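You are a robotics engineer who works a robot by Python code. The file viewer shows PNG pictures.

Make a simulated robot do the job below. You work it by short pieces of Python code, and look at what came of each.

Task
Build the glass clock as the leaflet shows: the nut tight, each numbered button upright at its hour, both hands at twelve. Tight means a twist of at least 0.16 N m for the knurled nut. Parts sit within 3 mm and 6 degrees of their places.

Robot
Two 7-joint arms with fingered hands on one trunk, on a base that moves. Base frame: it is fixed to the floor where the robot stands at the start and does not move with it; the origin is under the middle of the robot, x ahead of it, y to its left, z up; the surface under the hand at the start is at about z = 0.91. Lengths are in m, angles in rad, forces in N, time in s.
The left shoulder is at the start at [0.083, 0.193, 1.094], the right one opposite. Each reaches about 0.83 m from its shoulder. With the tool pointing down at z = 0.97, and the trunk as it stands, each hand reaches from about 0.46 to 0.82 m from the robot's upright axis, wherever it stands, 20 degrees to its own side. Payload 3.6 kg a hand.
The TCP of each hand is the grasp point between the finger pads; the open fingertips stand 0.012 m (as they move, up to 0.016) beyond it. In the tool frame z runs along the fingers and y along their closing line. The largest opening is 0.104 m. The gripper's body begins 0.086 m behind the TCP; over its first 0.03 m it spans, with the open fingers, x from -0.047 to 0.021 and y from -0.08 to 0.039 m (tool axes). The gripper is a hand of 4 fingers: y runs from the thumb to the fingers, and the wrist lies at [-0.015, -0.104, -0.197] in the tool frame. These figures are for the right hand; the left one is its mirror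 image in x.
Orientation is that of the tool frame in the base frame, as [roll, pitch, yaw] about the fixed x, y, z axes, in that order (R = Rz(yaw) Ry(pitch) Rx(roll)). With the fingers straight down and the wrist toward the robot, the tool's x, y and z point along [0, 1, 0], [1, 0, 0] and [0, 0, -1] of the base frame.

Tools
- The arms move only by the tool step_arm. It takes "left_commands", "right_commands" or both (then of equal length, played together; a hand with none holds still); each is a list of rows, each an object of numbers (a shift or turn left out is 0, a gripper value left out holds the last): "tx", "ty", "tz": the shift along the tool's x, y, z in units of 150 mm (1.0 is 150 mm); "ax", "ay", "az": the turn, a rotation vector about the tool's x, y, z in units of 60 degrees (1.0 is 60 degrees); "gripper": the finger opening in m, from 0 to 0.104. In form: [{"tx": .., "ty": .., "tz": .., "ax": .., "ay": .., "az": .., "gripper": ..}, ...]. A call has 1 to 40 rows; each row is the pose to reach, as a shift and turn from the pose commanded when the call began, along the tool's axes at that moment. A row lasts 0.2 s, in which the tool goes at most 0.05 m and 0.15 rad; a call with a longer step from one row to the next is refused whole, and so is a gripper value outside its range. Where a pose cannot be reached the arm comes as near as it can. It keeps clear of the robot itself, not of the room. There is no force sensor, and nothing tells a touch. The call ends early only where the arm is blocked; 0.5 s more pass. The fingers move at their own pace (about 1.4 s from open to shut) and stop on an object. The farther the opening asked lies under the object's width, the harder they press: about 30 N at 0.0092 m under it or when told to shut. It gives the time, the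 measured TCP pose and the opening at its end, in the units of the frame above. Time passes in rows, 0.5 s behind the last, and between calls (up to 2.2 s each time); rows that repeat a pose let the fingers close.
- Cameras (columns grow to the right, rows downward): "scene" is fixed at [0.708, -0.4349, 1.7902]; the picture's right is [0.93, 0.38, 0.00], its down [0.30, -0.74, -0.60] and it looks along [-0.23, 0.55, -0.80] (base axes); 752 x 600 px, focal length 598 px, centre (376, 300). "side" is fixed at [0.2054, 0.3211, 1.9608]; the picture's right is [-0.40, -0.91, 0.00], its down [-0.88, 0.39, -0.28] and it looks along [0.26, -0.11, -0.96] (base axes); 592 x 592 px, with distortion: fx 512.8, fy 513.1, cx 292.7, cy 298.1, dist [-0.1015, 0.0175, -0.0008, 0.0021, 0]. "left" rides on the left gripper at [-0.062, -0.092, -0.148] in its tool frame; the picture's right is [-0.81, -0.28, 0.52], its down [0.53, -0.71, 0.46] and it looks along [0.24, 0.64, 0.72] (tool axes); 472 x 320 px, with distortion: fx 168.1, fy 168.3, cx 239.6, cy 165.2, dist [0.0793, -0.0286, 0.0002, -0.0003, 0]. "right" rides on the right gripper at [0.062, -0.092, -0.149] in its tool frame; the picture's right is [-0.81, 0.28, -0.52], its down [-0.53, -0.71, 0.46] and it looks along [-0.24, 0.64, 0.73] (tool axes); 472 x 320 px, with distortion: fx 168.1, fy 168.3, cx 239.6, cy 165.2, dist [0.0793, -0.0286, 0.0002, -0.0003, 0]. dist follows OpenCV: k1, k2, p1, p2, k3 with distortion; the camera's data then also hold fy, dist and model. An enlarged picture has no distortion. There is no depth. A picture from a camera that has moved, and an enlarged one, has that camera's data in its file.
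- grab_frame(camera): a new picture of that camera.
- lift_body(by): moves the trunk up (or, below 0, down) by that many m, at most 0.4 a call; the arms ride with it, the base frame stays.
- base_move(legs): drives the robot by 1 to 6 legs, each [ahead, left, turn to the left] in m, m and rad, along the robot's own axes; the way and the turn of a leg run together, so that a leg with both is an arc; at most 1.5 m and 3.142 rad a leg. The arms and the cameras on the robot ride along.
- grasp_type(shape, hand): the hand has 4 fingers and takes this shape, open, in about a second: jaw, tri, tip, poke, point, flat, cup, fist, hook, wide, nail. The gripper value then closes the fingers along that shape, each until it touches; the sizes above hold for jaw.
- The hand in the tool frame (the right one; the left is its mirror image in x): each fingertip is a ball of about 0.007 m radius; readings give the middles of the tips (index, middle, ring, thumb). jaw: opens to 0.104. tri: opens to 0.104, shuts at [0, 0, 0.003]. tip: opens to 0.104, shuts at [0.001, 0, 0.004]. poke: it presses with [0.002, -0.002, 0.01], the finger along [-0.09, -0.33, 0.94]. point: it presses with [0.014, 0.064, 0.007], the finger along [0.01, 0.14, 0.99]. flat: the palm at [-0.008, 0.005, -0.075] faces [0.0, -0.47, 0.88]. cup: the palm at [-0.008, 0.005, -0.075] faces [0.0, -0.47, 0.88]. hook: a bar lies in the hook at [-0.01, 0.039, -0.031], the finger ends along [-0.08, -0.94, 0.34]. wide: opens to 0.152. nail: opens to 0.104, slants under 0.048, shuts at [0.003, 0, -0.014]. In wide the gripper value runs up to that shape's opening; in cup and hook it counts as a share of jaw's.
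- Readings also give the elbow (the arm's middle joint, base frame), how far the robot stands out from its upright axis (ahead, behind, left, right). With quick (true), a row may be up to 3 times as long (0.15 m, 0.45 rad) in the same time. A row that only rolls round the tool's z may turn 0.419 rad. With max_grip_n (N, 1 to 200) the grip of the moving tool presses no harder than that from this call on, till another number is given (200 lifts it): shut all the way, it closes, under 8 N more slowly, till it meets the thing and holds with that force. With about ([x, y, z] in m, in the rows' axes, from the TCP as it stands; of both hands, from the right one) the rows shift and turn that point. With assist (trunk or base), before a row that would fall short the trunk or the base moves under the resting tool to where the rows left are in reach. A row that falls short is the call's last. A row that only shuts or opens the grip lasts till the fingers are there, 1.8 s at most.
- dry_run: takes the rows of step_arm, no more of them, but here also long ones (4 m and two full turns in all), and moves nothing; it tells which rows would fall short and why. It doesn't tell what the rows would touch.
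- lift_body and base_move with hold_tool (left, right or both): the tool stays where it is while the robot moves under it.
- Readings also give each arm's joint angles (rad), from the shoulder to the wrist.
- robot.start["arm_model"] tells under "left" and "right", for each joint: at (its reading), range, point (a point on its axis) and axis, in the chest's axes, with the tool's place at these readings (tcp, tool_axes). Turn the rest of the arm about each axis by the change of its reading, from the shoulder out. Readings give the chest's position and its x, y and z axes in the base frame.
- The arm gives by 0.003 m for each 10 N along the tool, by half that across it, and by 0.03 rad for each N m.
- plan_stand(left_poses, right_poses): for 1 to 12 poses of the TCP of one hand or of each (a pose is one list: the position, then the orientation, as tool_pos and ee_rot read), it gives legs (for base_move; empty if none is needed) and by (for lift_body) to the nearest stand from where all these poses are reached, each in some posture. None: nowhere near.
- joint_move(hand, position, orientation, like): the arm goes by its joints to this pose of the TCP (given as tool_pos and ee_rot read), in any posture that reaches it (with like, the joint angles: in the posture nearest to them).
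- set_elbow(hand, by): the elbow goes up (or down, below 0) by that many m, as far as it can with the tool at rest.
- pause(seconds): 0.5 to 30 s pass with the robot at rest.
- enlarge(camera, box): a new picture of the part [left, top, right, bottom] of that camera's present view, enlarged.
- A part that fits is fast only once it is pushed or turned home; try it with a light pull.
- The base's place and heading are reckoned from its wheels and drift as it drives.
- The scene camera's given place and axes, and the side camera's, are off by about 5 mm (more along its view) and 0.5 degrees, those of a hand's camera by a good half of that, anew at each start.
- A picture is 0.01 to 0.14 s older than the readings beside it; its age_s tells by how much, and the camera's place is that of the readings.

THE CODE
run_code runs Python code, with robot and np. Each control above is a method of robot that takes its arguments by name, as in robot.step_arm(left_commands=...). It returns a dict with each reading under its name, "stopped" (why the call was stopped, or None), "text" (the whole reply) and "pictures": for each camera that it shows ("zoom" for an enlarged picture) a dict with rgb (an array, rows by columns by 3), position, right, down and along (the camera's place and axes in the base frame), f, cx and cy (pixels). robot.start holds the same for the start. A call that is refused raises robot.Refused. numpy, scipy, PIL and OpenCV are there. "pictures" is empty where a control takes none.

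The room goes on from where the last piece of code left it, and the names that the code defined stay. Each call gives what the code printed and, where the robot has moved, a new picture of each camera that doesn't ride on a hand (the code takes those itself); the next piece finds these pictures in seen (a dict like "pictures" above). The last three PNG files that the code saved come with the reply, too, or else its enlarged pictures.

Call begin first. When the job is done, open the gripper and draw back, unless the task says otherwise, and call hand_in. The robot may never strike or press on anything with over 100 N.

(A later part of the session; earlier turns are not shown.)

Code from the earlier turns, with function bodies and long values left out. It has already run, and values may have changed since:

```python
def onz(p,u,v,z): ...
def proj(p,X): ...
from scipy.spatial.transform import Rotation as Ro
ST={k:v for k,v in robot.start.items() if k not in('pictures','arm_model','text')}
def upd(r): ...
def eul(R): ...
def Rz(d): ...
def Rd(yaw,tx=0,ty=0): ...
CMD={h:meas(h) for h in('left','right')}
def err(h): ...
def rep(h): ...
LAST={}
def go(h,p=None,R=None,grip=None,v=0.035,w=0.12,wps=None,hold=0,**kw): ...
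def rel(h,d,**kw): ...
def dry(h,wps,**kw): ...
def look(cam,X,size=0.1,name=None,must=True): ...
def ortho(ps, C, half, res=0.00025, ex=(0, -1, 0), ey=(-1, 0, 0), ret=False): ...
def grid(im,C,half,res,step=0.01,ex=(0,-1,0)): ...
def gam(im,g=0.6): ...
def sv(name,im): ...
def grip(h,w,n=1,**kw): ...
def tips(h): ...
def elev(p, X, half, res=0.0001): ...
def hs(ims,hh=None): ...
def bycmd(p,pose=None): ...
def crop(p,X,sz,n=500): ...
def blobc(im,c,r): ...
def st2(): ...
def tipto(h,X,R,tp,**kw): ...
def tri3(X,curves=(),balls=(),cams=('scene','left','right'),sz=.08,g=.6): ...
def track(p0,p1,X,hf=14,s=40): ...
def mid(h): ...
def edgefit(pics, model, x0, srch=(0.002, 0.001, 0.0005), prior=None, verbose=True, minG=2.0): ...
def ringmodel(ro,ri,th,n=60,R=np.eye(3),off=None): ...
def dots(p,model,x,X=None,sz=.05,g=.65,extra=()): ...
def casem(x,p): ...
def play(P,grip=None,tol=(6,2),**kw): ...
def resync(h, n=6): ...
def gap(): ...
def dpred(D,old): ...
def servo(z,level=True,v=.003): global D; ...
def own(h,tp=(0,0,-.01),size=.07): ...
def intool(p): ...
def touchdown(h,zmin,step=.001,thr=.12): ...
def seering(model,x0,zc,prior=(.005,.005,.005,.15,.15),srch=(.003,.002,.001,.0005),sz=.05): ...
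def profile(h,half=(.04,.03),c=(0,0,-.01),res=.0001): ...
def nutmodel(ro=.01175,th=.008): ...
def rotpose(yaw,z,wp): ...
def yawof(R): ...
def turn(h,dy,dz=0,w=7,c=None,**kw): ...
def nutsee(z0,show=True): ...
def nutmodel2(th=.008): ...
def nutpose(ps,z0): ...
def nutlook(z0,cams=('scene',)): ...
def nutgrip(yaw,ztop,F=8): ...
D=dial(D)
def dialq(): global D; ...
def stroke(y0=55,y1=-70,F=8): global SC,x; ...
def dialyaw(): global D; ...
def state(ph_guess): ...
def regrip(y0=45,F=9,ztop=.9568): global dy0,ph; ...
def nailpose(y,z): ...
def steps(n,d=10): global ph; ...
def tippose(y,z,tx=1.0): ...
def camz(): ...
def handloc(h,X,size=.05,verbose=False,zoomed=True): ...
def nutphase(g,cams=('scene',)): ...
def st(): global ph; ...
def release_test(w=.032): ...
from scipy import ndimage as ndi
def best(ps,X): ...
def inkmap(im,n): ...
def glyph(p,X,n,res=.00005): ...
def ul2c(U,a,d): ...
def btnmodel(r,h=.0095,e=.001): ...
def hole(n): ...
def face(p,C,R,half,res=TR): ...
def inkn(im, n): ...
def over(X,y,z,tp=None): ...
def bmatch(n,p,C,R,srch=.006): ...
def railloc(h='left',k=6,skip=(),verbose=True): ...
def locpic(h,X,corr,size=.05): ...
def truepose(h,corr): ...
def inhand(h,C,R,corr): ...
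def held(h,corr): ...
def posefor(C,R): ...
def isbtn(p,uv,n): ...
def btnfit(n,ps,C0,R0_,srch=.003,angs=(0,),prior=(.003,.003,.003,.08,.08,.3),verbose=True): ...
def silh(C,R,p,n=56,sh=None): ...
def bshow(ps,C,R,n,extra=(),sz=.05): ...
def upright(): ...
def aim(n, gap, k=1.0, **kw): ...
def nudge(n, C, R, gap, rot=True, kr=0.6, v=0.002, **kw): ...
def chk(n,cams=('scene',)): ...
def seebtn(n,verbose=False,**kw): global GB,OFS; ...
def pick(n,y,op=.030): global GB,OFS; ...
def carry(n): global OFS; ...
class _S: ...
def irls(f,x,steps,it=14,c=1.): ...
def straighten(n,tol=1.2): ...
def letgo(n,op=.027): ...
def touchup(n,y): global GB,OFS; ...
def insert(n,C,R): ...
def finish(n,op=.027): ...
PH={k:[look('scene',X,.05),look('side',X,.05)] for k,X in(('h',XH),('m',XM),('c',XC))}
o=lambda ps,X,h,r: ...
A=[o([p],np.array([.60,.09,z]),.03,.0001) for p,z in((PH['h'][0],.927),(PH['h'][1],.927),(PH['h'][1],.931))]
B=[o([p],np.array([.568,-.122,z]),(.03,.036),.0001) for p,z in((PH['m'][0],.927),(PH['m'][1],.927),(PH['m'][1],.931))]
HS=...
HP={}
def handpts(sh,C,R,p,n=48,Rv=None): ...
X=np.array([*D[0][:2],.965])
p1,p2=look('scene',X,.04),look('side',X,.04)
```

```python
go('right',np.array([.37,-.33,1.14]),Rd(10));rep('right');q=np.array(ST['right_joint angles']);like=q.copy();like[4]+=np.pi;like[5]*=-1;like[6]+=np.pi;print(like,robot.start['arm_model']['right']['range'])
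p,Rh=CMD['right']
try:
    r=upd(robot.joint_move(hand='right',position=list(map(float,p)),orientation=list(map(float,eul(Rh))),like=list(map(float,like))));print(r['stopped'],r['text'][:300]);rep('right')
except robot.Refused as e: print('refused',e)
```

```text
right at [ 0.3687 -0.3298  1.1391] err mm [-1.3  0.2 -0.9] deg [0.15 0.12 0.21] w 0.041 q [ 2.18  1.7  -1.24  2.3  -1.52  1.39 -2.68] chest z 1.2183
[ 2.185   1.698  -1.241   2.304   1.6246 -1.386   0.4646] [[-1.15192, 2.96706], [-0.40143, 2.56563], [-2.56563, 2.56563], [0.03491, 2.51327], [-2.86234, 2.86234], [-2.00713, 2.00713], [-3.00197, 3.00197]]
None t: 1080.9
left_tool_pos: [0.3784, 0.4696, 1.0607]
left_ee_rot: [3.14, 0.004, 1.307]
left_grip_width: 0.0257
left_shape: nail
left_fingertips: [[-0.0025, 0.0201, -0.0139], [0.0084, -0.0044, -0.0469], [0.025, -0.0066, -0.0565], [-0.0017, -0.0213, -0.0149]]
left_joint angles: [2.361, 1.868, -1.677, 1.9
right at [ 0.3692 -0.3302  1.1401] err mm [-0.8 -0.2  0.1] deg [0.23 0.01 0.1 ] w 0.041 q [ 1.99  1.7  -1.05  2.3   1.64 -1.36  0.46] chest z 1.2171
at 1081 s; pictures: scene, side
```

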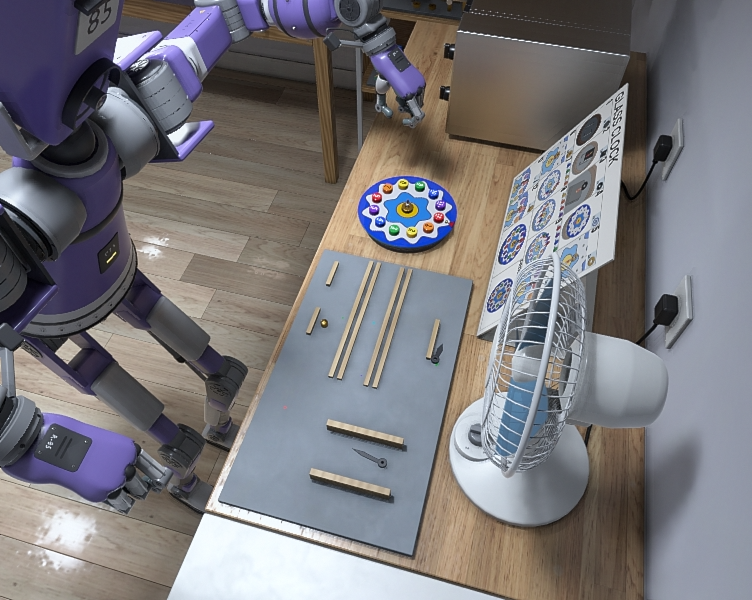

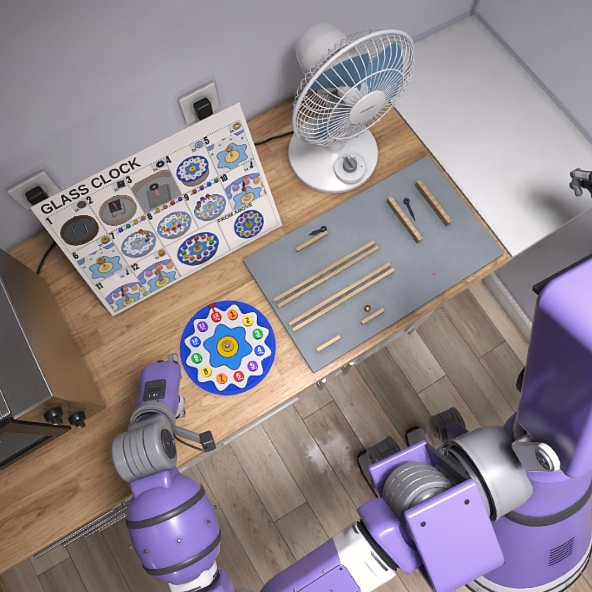

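```python
t=dry('right',[(np.array([.50,-.10,1.02]),Rd(45)),(np.array([.605,.0766,.98]),Rd(78)),(np.array([.605,.0766,.915]),Rd(78)),(np.array([.605,.0766,.96]),Rd(78)),(np.array([.585,.02,.96]),Rd(-15)),(np.array([.585,.02,.915]),Rd(-15))]);print(t)
if t.startswith('every'):
    go('right',wps=[(np.array([.48,-.12,1.02]),Rd(45)),(np.array([.56,.0766,.975]),Rd(78))],grip=.024);rep('right');print(ST['right_elbow'],ST['stands out'])
```

```text
every row is in reach
right fingertips at the last pose, as now bent (base frame): [[0.612, 0.015, 0.929], [0.58, 0.012, 0.962], [0.572, -0.002, 0.97], [0.558, 0.028, 0.93]]
right at [0.5604 0.0766 0.9747] err mm [ 0.4  0.  -0.3] deg [ 0.1   0.04 -0.01] w 0.0238 q [ 1.78  0.26 -1.32  1.25  1.58 -1.09 -0.47] chest z 1.2186
[0.3629, -0.245, 1.147] [0.612, 0.26, 0.589, 0.319]
at 1085 s; pictures: scene, side
```

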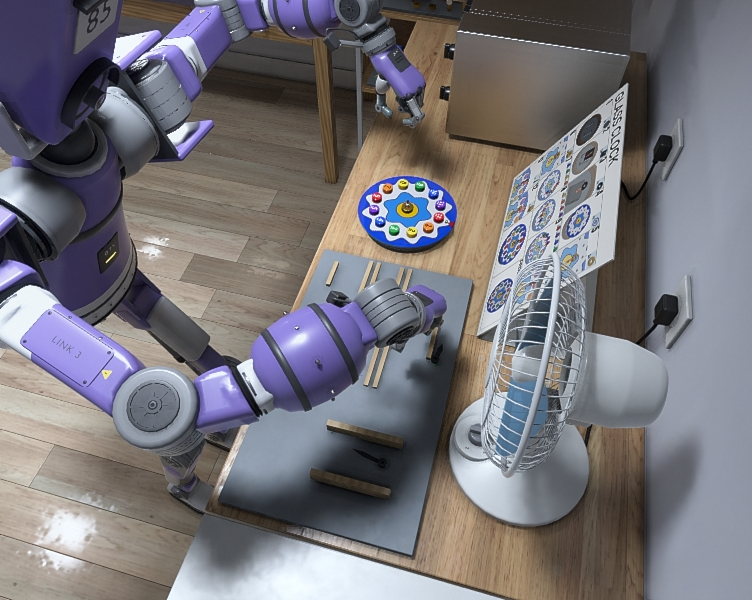

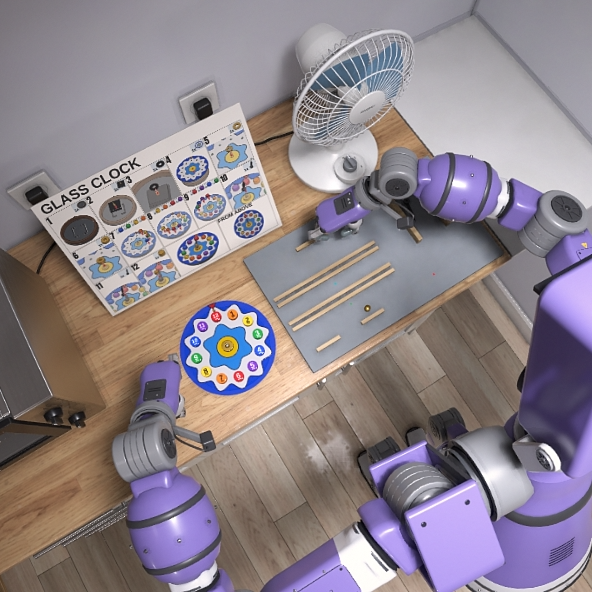

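```python
WN={'left':np.array([-.0027,-.0014,0]),'right':np.array([.0015,-.001,0])};OF={'left':np.array([0,.001,-.0005]),'right':np.zeros(3)}
def overh(h,X,y,z): R=Rd(y);return np.r_[X[:2],z]-OF[h]-np.r_[(R@WN[h])[:2],0],R
def partloc(h,k,C,R,sz=.07,zs=.0007):
    # where the hand really is, from a resting part seen by its camera
    X=C+R[:,0]*HS[k][3]*.35;p=bycmd(look(h,X,sz));e=err(h)[0]/1000+[0,0,-.0003];md=lambda x,p:handpts(HS[k],C-x,R,p)
    x=edgefit([p],md,e,srch=(.003,.0015,.0008,.0005),prior=np.array([.001,.001,zs])/4,verbose=False);LAST['im']=dots(p,md,x,X,sz);print('   partloc',(x*1000).round(2),'reading',err(h)[0].round(1),'inl %.2f'%LAST['inl']);return x
C,R=HP['h'];go('right',*overh('right',C,78,.94));x=partloc('right','h',C,R);im0=LAST['im'];OF['right']=x
go('right',*overh('right',C,78,.926),v=.006);x=partloc('right','h',C,R);print(tips('right').round(4))
sv('a.png',hs([im0,LAST['im'],gam(crop(look('scene',C,.08),C,.08)['rgb'],.6)]))
```

```text
partloc [-0.53 -0.53 -0.93] reading [-1.6 -0.7 -0.2] inl 0.77
   partloc [-0.43 -0.4  -1.48] reading [-0.2 -0.4 -0.4] inl 0.74
[[ 0.0025  0.0192 -0.013 ]
 [-0.0098 -0.0037 -0.0467]
 [-0.0243 -0.0073 -0.0563]
 [ 0.0019 -0.0199 -0.0147]]
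at 1086 s; pictures: scene, side, a.png
```

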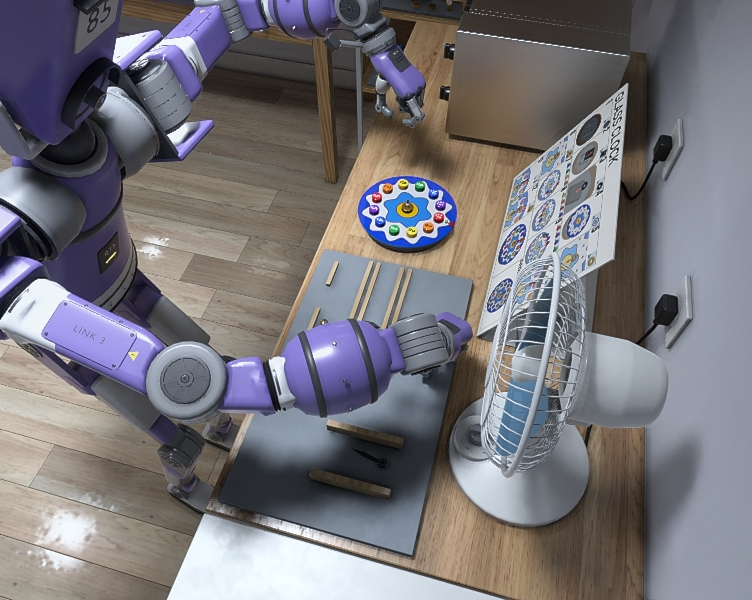

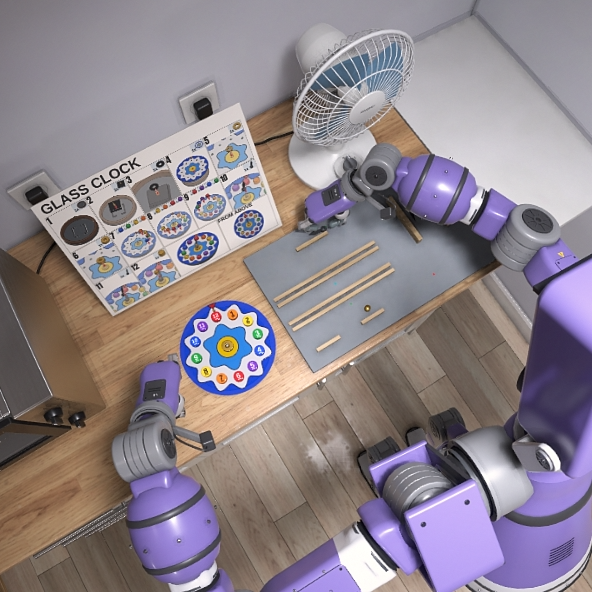

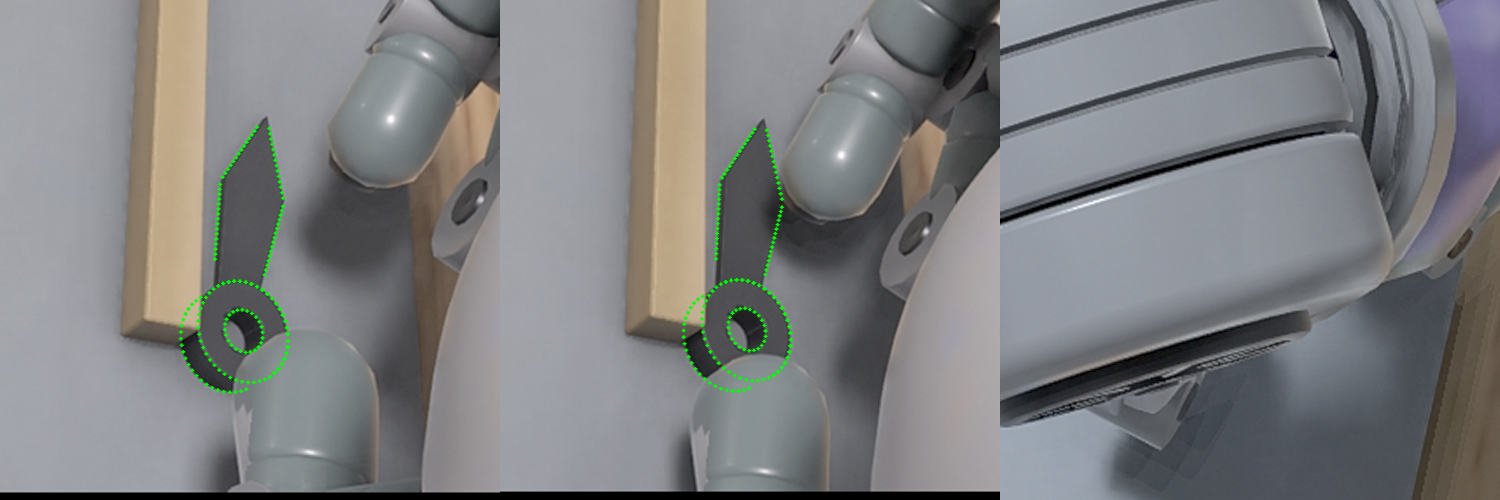

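```python
OF['right']=np.array([-.0006,-.0005,-.001])
for z in(.920,.9175,.9162):
    go('right',*overh('right',C,78,z),v=.003);x=partloc('right','h',C,R)
im0=LAST['im'];grip('right',0,n=3,max_grip_n=6);print(tips('right')[[0,3]].round(4));x=partloc('right','h',C,R);sv('a.png',hs([im0,LAST['im']]))
```

```text
partloc [-0.55 -1.09 -0.68] reading [-0.9 -0.3 -0.6] inl 0.72
   partloc [-0.07 -0.81 -0.47] reading [-0.5 -0.4 -0.1] inl 0.68
   partloc [ 0.2  -0.88 -0.61] reading [ 1.3 -0.2 -0.8] inl 0.67
[[ 0.0039  0.0103 -0.0131]
 [ 0.0024 -0.0139 -0.0155]]
   partloc [ 1.29  0.15 -0.65] reading [ 1.3  0.2 -0.3] inl 0.40
at 1090 s; pictures: scene, side, a.png
```

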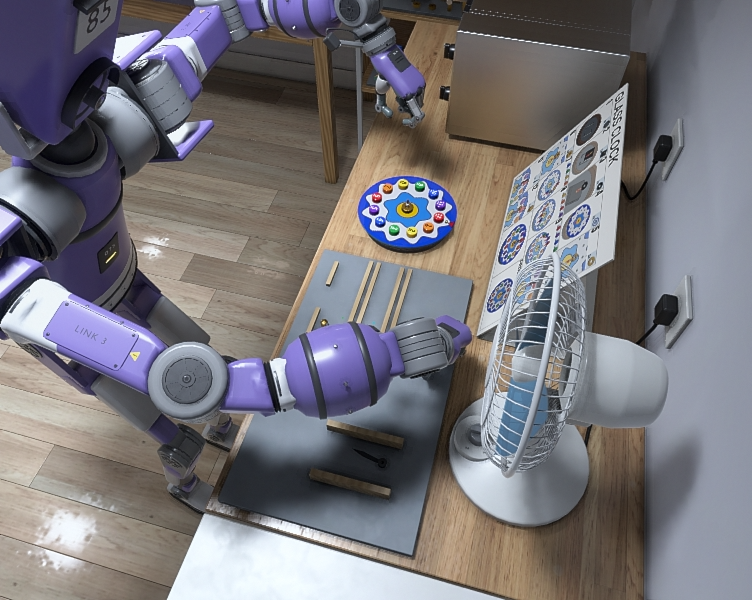

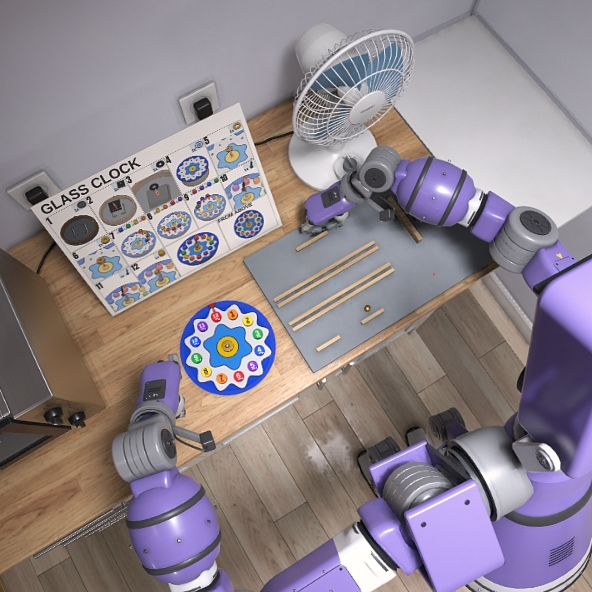

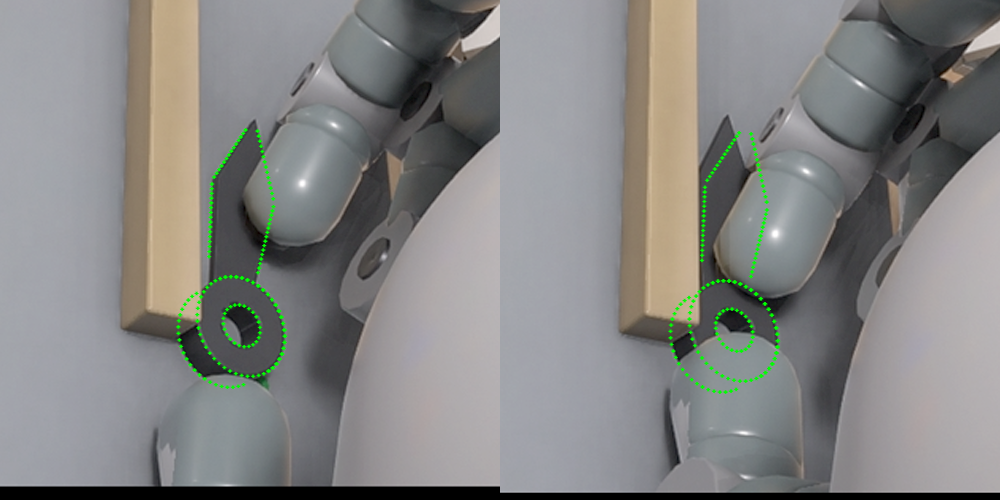

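```python
def partfit(k,ps,C0,R0_,prior=(.002,.002,.002,.1,.1,.15),srch=(.002,.001,.0005,.0004),tries=(0,),verbose=True):
    bst=None
    for a in tries:
        Ra=R0_@Rz(a);md=lambda x,p:handpts(HS[k],x[:3],Ro.from_rotvec(x[3:]).as_matrix()@Ra,p,Rv=Ra)
        x=edgefit(ps,md,np.r_[C0,0,0,0],srch=srch,prior=np.array(prior)/3,verbose=False)
        if bst is None or LAST['inl']>bst[0]: bst=(LAST['inl'],x,md,Ra)
    i,x,md,Ra=bst;C,R=x[:3],Ro.from_rotvec(x[3:]).as_matrix()@Ra;LAST['inl']=i
    if verbose: print('   part',(C*1000).round(2),np.degrees(eul(R)).round(1),'inl %.2f'%i)
    LAST['im']=hs([dots(p,md,x,C+R[:,0]*HS[k][3]*.33,HS[k][3]*1.5+.01) for p in ps]);return C,R
GB=inhand('right',C,R@Rz(3),np.r_[x,0,0,0])
rel('right',[.0015,0,.01],v=.002);rel('right',[0,0,.03],v=.008)
c=np.r_[OF['right'],0,0,0];C1,R1=held('right',c);C1,R1=partfit('h',[locpic('right',C1,c,.07)],C1,R1,tries=(-3,0,3),prior=(.001,.001,.0005,.05,.05,.1));im0=LAST['im'];GB=inhand('right',C1,R1,c)
RS=np.array([.583,.02,.9258])
go('right',wps=[overh('right',RS,30,.96),overh('right',RS,-12,.96)],v=.02,w=.1);go('right',*overh('right',RS,-12,.935),v=.008)
C1,R1=held('right',c);C1,R1=partfit('h',[look('scene',C1,.07),locpic('right',C1,c,.07)],C1,R1,tries=(-3,0,3));sv('a.png',hs([im0,LAST['im']]));print(tips('right')[[0,3]].round(4));rep('right')
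```

```text
part [604.76  76.68 970.34] [-0.2  2.3 93.9] inl 0.59
   part [582.83  21.78 948.39] [-1.6  3.4  3.8] inl 0.48
[[ 0.0039  0.0103 -0.0131]
 [ 0.0026 -0.0138 -0.0149]]
right at [0.5836 0.0184 0.937 ] err mm [-0.7 -0.4  1. ] deg [ 0.19  0.05 -0.19] w 0.0067 q [ 1.76  0.24 -1.49  1.51  0.7  -1.52  1.48] chest z 1.2182
at 1098 s; pictures: scene, side, a.png
```

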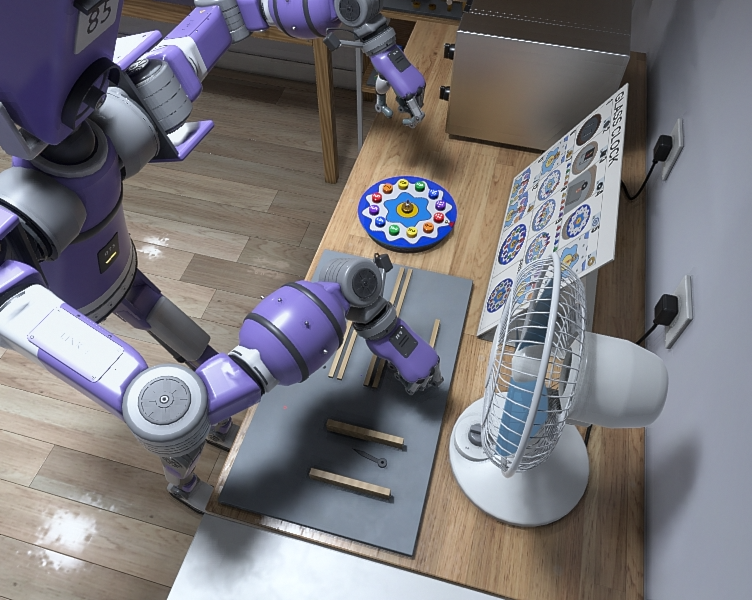

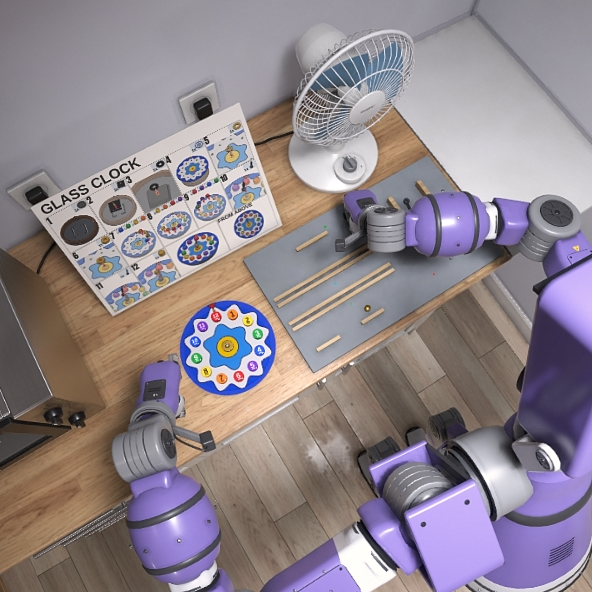

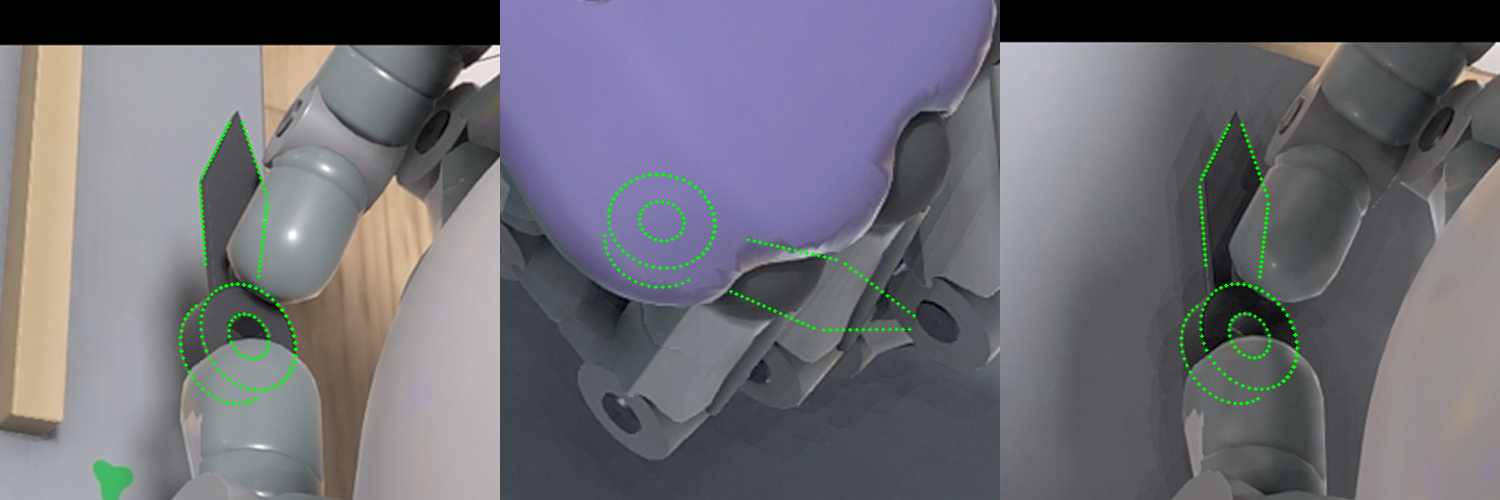

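```python
OF['right']=np.array([-.0005,0,-.0003])
print(dry('right',[overh('right',RS,-22,.935),overh('right',RS,-22,.915)])[:80])
go('right',*overh('right',RS,-22,.922),v=.006,w=.06);go('right',*overh('right',RS,-22,.9158),v=.002);rep('right')
grip('right',.024,n=2);rel('right',[0,0,.012],v=.004);rel('right',[0,0,.05],v=.02)
go('right',np.array([.40,-.30,1.06]),Rd(10))
X=RS+[0,0,.005];ps=[look('scene',X+[.012,0,0],.06),look('side',X+[.012,0,0],.06)]
HP['h']=partfit('h',ps,X,Rz(-6),tries=(-6,0,6),srch=(.003,.002,.001,.0005,.0004),prior=(.004,.004,.001,.02,.02,.2));sv('a.png',LAST['im'])
C,R=HP['h'];a=np.degrees(eul(R)[2]);print(dry('left',[(np.array([.48,.2,1.03]),Rd(15)),overh('left',C,a+35,.96),overh('left',C,a+35,.915)]))
```

```text
every row is in reach
right fingertips at the last pose, as now bent (base frame
right at [0.5829 0.0185 0.9176] err mm [-1.   0.3  1.5] deg [-0.02 -0.21 -0.28] w 0.007 q [ 1.72  0.18 -1.49  1.43  0.65 -1.6   1.62] chest z 1.2179
   part [585.48  19.39 930.38] [-15.6   1.1  -5.8] inl 0.41
every row is in reach
left fingertips at the last pose, as now bent (base frame): [[0.603, 0.031, 0.929], [0.577, 0.028, 0.962], [0.567, 0.041, 0.971], [0.567, 0.011, 0.93]]
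at 1107 s; pictures: scene, side, a.png
```

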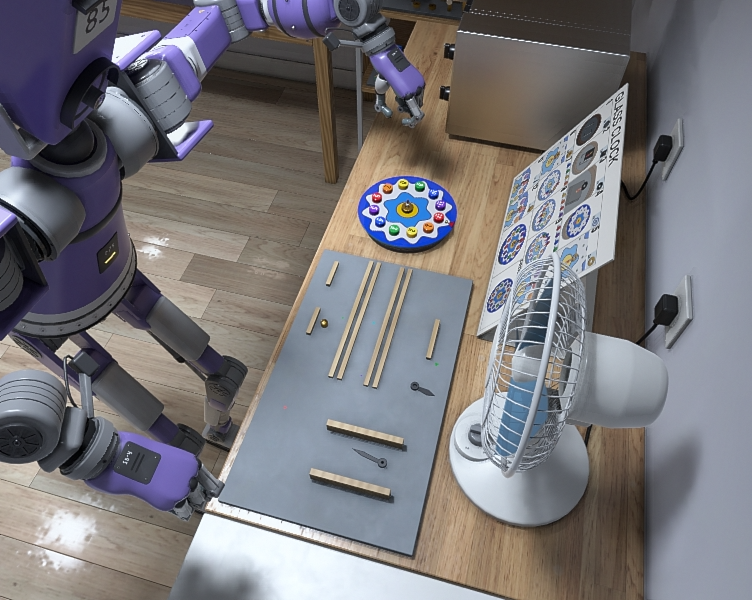

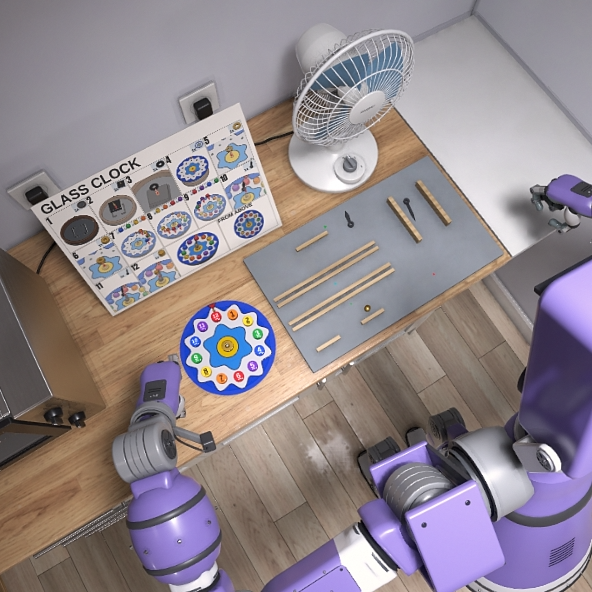

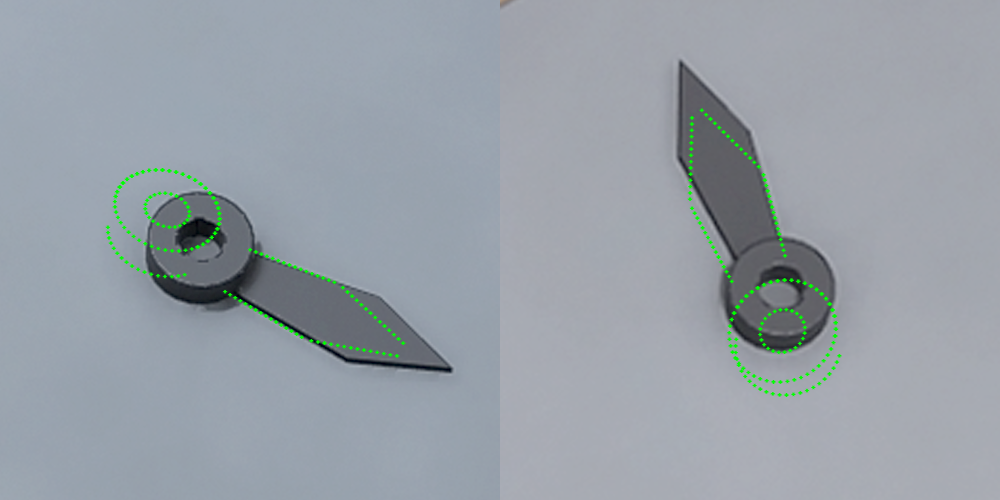

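```python
def findpart(k,X,half=.06):
    ps=[look(c,X,2*half) for c in('scene','side')];res=.0002;X=np.r_[X[:2],.927];g=ortho(ps[1],X,half,res).astype(float).mean(2);m=g.shape[0]//2
    M=(g<.62*np.median(g[g>0]))&(g>0);M=ndi.binary_fill_holes(ndi.binary_opening(M,iterations=2));L,N=ndi.label(M);dt=ndi.distance_transform_edt(M)
    i,j=np.unravel_index(np.argmax(dt),dt.shape);yy,xx=np.nonzero(L==L[i,j]);f=np.argmax(np.hypot(yy-i,xx-j));a=np.degrees(np.arctan2(-(xx[f]-j),-(yy[f]-i)))
    C=onz(ps[1],*proj(ps[1],X+[-(i-m)*res,-(j-m)*res,0])[0],.9285);C[2]=.9308;Y=C+Rz(a)[:,0]*HS[k][3]*.35;ps=[look(c,Y,.06) for c in('scene','side')]
    HP[k]=partfit(k,ps,C,Rz(a),tries=(0,),srch=(.0015,.001,.0005,.0004),prior=(.003,.003,.001,.01,.01,.2));return HP[k]
C,R=findpart('h',np.array([.60,.018,.927]),.04);sv('a.png',LAST['im'])
```

```text
part [591.02  16.93 930.93] [ 0.  -0.2 -4.8] inl 0.85
at 1107 s; pictures: a.png
```

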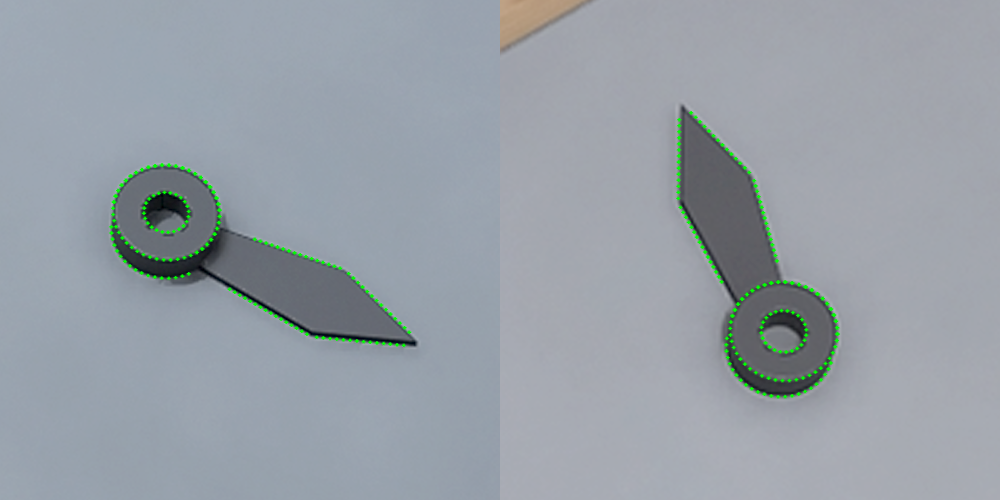

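```python
def twoloc(h,k,C,R):
    return partloc(h,k,C,R)
C,R=HP['h'];y=35
go('left',wps=[(np.array([.48,.2,1.03]),Rd(15)),overh('left',C,y,.97),overh('left',C,y,.935)],grip=.023);x=partloc('left','h',C,R);im0=LAST['im'];OF['left']=x
go('left',*overh('left',C,y,.924),v=.005);x=partloc('left','h',C,R);OF['left']=x
go('left',*overh('left',C,y,.9185),v=.003);x=partloc('left','h',C,R);print(tips('left')[[0,3]].round(4))
sv('a.png',hs([im0,LAST['im'],gam(crop(look('scene',C,.06),C,.06)['rgb'],.6)]))
```

```text
partloc [0.   0.29 0.15] reading [-0.9  1.  -1.5] inl 0.66
   partloc [-0.34 -0.08  1.8 ] reading [-2.   2.   0.9] inl 0.68
   partloc [ 0.22 -0.09  1.83] reading [-1.   1.9  0.6] inl 0.67
[[-0.0016  0.0187 -0.0125]
 [-0.0019 -0.02   -0.0151]]
at 1113 s; pictures: scene, side, a.png
```

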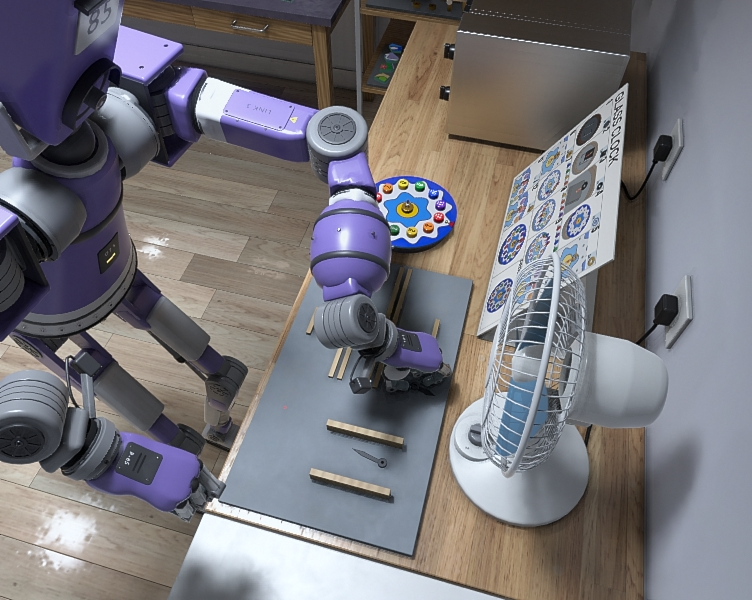

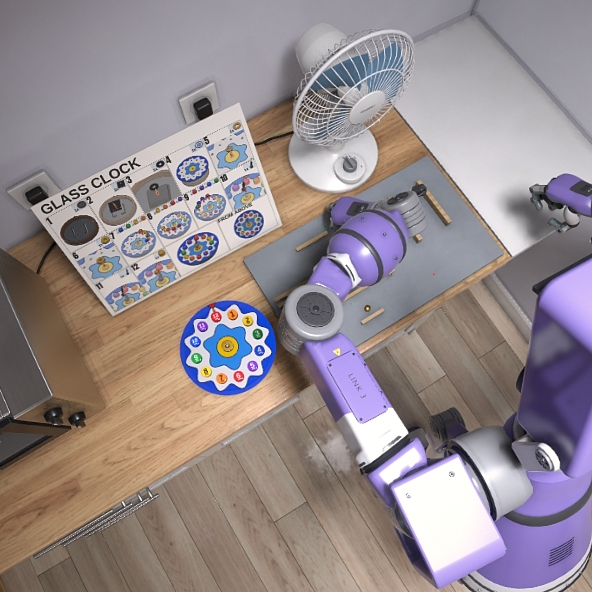

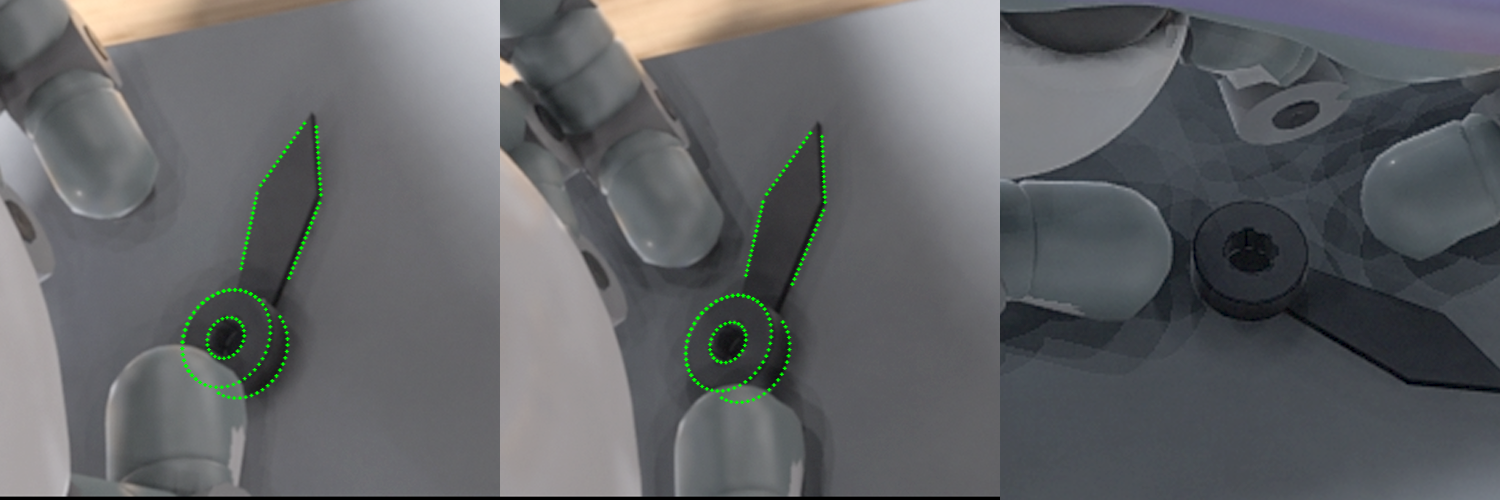

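```python
def ztrack(h,k,C,R,x0):
    X=C+R[:,0]*HS[k][3]*.35;p=bycmd(look(h,X,.07));md=lambda x,p:handpts(HS[k],C-x,R,p)
    x=edgefit([p],md,x0,srch=(.0015,.0008,.0005),prior=np.array([.0001,.0001,.002])/4,verbose=False)
    ray_=C-p['position'];ray_/=-ray_[2];return x,x[2]+(x[:2]-x0[:2])@ray_[:2]/(ray_[:2]@ray_[:2])
def feel(h,k,C,R,x0,n=7,st=.0007):
    out=[];x=x0.copy()
    for i in range(n):
        rel(h,[0,0,-st]);x,zz=ztrack(h,k,C,R,np.r_[x0[:2],x[2]]);out.append((CMD[h][0][2],CMD[h][0][2]+zz));print('   cmd %.1f true %.2f off %.2f reading %.1f'%(out[-1][0]*1000,out[-1][1]*1000,zz*1000,err(h)[0][2]))
        if len(out)>2 and out[-3][1]-out[-1][1]<st*.7: break
    return out
out=feel('left','h',C,R,x)
```

```text
cmd 916.0 true 917.46 off 1.45 reading -0.0
   cmd 915.3 true 916.47 off 1.16 reading 0.3
   cmd 914.6 true 916.29 off 1.69 reading 0.8
   cmd 913.9 true 916.04 off 2.13 reading 1.2
at 1114 s; pictures: scene, side, 3103_zoom.png, 3105_zoom.png, 3107_zoom.png
```

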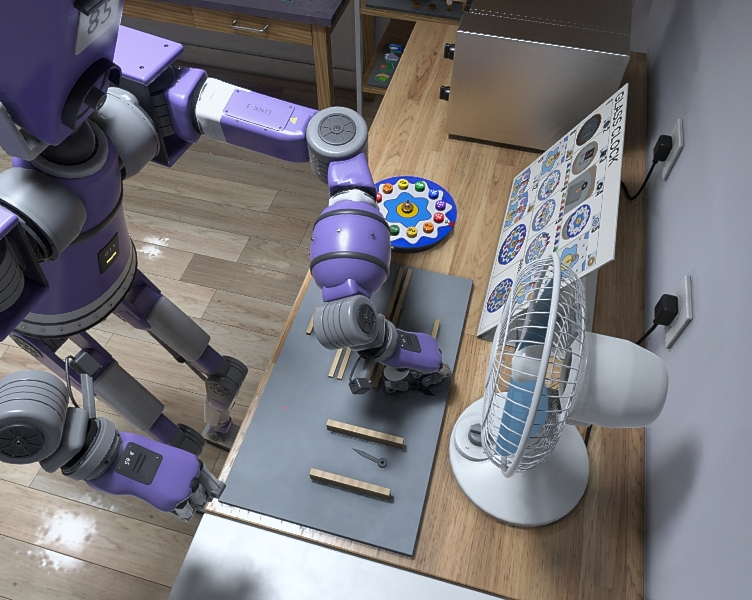

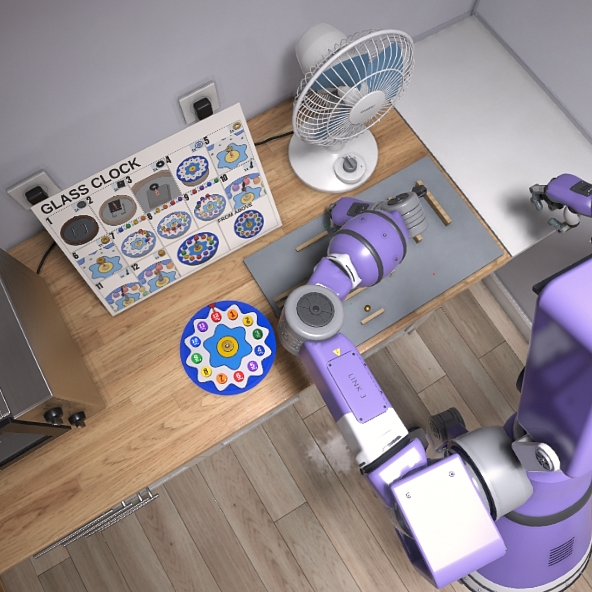

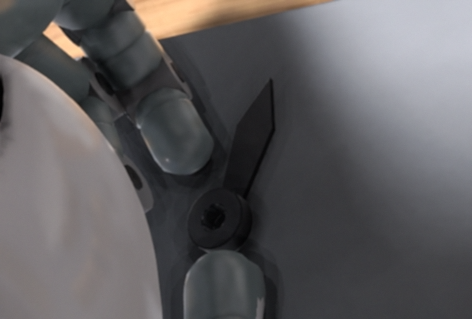

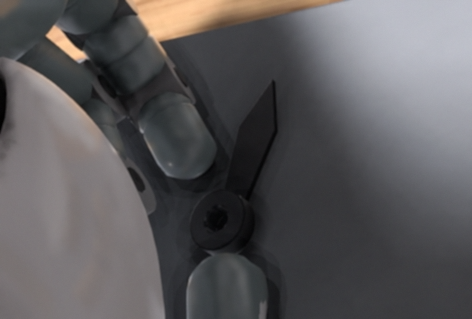

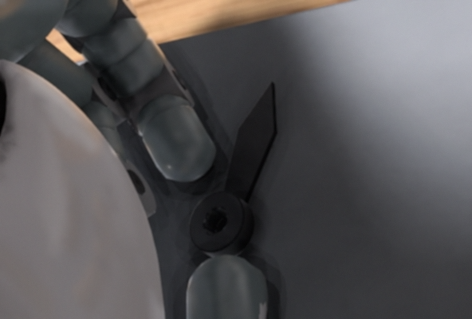

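```python
rel('left',[0,0,.003],v=.001);xx,zz=ztrack('left','h',C,R,x);print(CMD['left'][0][2],zz,CMD['left'][0][2]+zz)
d=.9180-(CMD['left'][0][2]+zz)
if abs(d)>.0003: rel('left',[0,0,d]);xx,zz=ztrack('left','h',C,R,x);print(CMD['left'][0][2]+zz)
grip('left',0,n=3,max_grip_n=7);print(tips('left')[[0,3]].round(4))
c=np.r_[xx[:2]+[.0005,.0008],zz-.001,0,0,0];ps=[look('scene',C+R[:,0]*.012,.06),locpic('left',C+R[:,0]*.012,c,.07)];C1,R1=partfit('h',ps,C,R,tries=(-4,0,4));im0=LAST['im'];GB=inhand('left',C1,R1,c);print(GB[0].round(4))
rel('left',[0,0,.01],v=.002);rel('left',[0,0,.04],v=.01)
C1,R1=held('left',c);ps=[look('scene',C1+R1[:,0]*.012,.06),locpic('left',C1+R1[:,0]*.012,c,.07)];C1,R1=partfit('h',ps,C1,R1,tries=(-4,0,4));sv('a.png',np.vstack([im0,LAST['im']]));print(tips('left')[[0,3]].round(4))
```

```text
0.9169021886191813 0.0005751071952447232 0.9174772958144259
0.9183601696567057
[[-0.0033  0.009  -0.0133]
 [-0.0032 -0.0141 -0.0155]]
   part [591.42  16.22 929.93] [-1.2  4.3  6.2] inl 0.49
[-0.0028 -0.0023 -0.0126]
   part [590.42  16.53 978.63] [-0.3 -0.6  4.8] inl 0.44
[[-0.0033  0.009  -0.0133]
 [-0.0032 -0.0141 -0.0155]]
at 1120 s; pictures: scene, side, a.png
```

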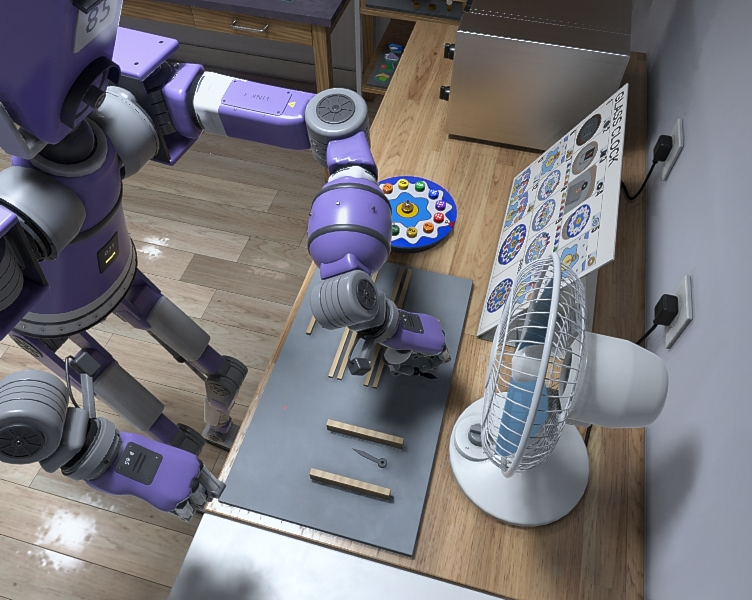

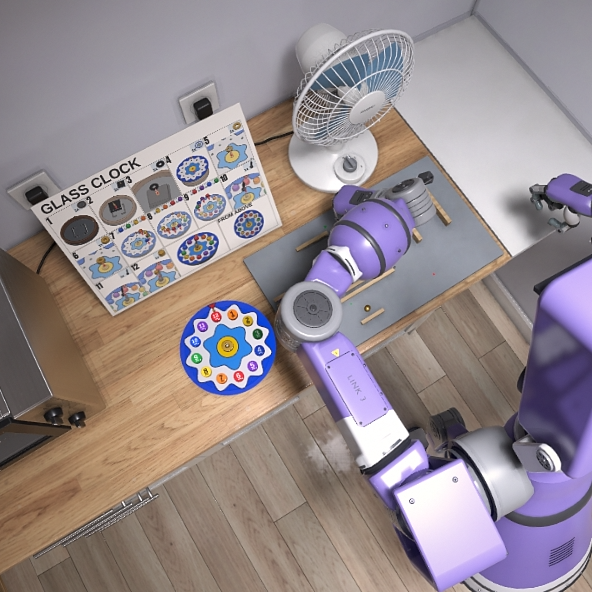

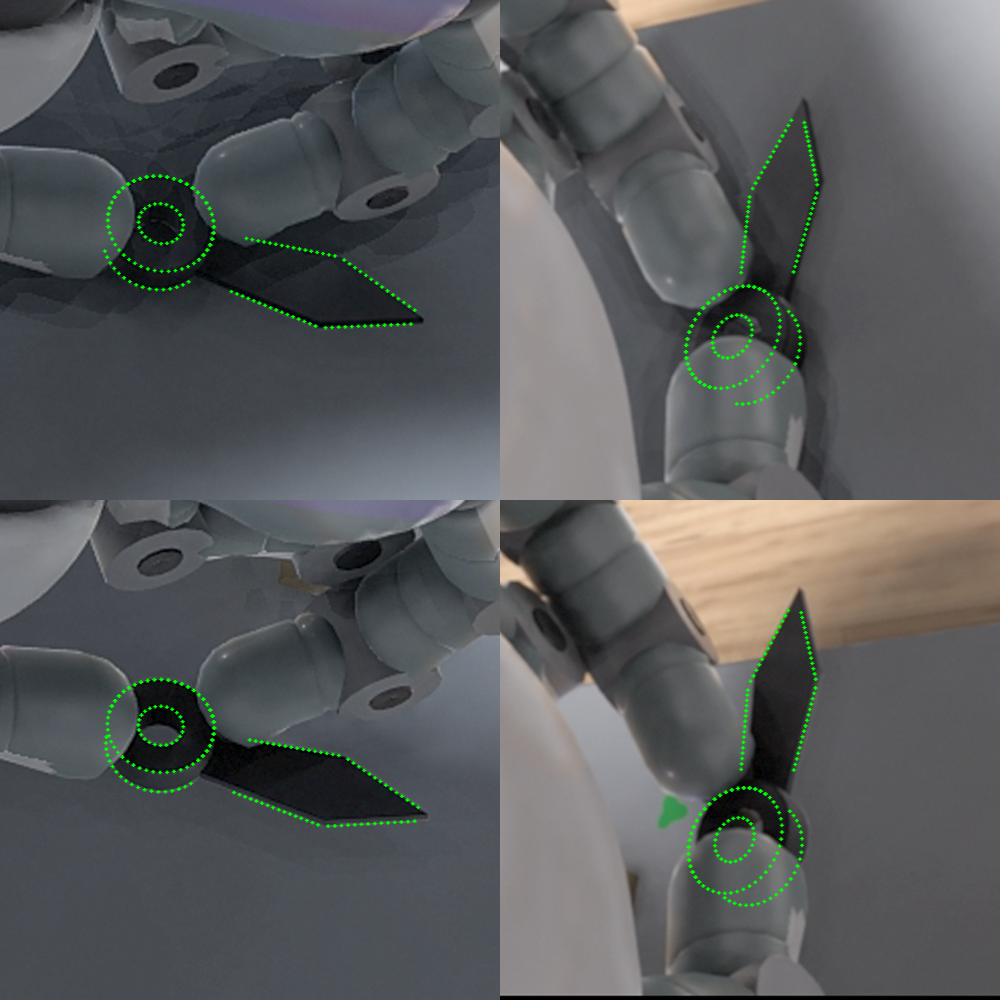

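```python
dialq()
def shaftmodel(x,p):
    c=np.r_[x[:2],.97];v=p['position']-c;s=np.cross([0,0,1],v);s/=np.linalg.norm(s);A=[];B=[]
    for r,z0,z1 in((x[2],.9675,.9735),(x[3],.9598,.9635)):
        for k in(-1,1):
            for z in np.linspace(z0,z1,10): A.append(np.r_[x[:2],z]+k*r*s);B.append([0,0,1.])
    return np.array(A),np.array(B)
X=np.array([*D[0][:2],.967]);ps=[look('scene',X,.04),look('side',X,.04)]
x=edgefit(ps,shaftmodel,np.r_[D[0][:2],.0019,.0028],srch=(.0008,.0005,.0003),prior=np.array([.001,.001,.0002,.0002]));SC=x[:2].copy();SD=D[1].T@np.r_[SC-D[0][:2],0];print(SC,SD*1000);im0=hs([dots(p,shaftmodel,x,X,.03) for p in ps])
def shaft(z): return np.r_[(D[0]+D[1]@SD)[:2],z]
def seepart(k,tries=(0,),prior=(.001,.001,.001,.06,.06,.15),srch=(.0015,.001,.0005,.0004)):
    global GB
    C,R=held('left',np.r_[OF['left'],0,0,0]);Y=C+R[:,0]*HS[k][3]*.33;q=handloc('left',Y,HS[k][3]*1.3+.012);c=q['corr'];OF['left']=c[:3].copy();C,R=held('left',c);ps=[look('scene',Y,HS[k][3]*1.3),q]
    C,R=partfit(k,ps,C,R,tries=tries,prior=prior,srch=srch,verbose=False);GB=inhand('left',C,R,c);LAST['corr']=c;LAST['ps']=ps
    d=C-R[:,2]*.005-shaft(0);e=np.degrees(eul(D[1].T@R));LAST['d']=d;LAST['e']=e
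    print('   foot',(d*1000).round(2),'rot',e.round(1),'corr',(c[:3]*1000).round(1),'in hand',(GB[0]*1000).round(1),'inl %.2f'%LAST['inl']);return C,R
GB=inhand('left',C1,R1,c);Rh=Rd(yawof(D[1]@GB[1].T));print(yawof(Rh));OF['left']=np.array([0,.001,-.0007])
tcp=lambda z:shaft(z+.005)-Rh@GB[0]-OF['left']
go('left',wps=[(CMD['left'][0]+[0,0,.03],CMD['left'][1]),(tcp(1.015),Rh)],v=.02);go('left',tcp(.983),Rh,v=.008)
C,R=seepart('h',tries=(-3,0,3),prior=(.002,.002,.002,.1,.1,.15),srch=(.002,.001,.0005,.0004));C,R=seepart('h');sv('a.png',np.vstack([im0,LAST['im']]))
```

```text
dial [442.4 368.8 947.4] rpy [-0.08  0.03 -1.74] n [('scene', 13), ('side', 39)] res 0.034
   fit [442.7  368.29   1.82   2.8 ] inliers 0.81 of 79
[0.4427 0.3683] [ 0.3061 -0.5407 -0.0006]
28.501987610136048
   foot [  0.77  -1.59 984.96] rot [-0.6 -5.5 -1.2] corr [ 0.3  1.2 -0.8] in hand [ -3.4  -3.8 -13.3] inl 0.44
   foot [  0.78  -1.55 984.93] rot [-0.6 -5.5 -1.2] corr [ 0.3  1.2 -0.8] in hand [ -3.4  -3.7 -13.2] inl 0.43
at 1126 s; pictures: scene, side, a.png
```

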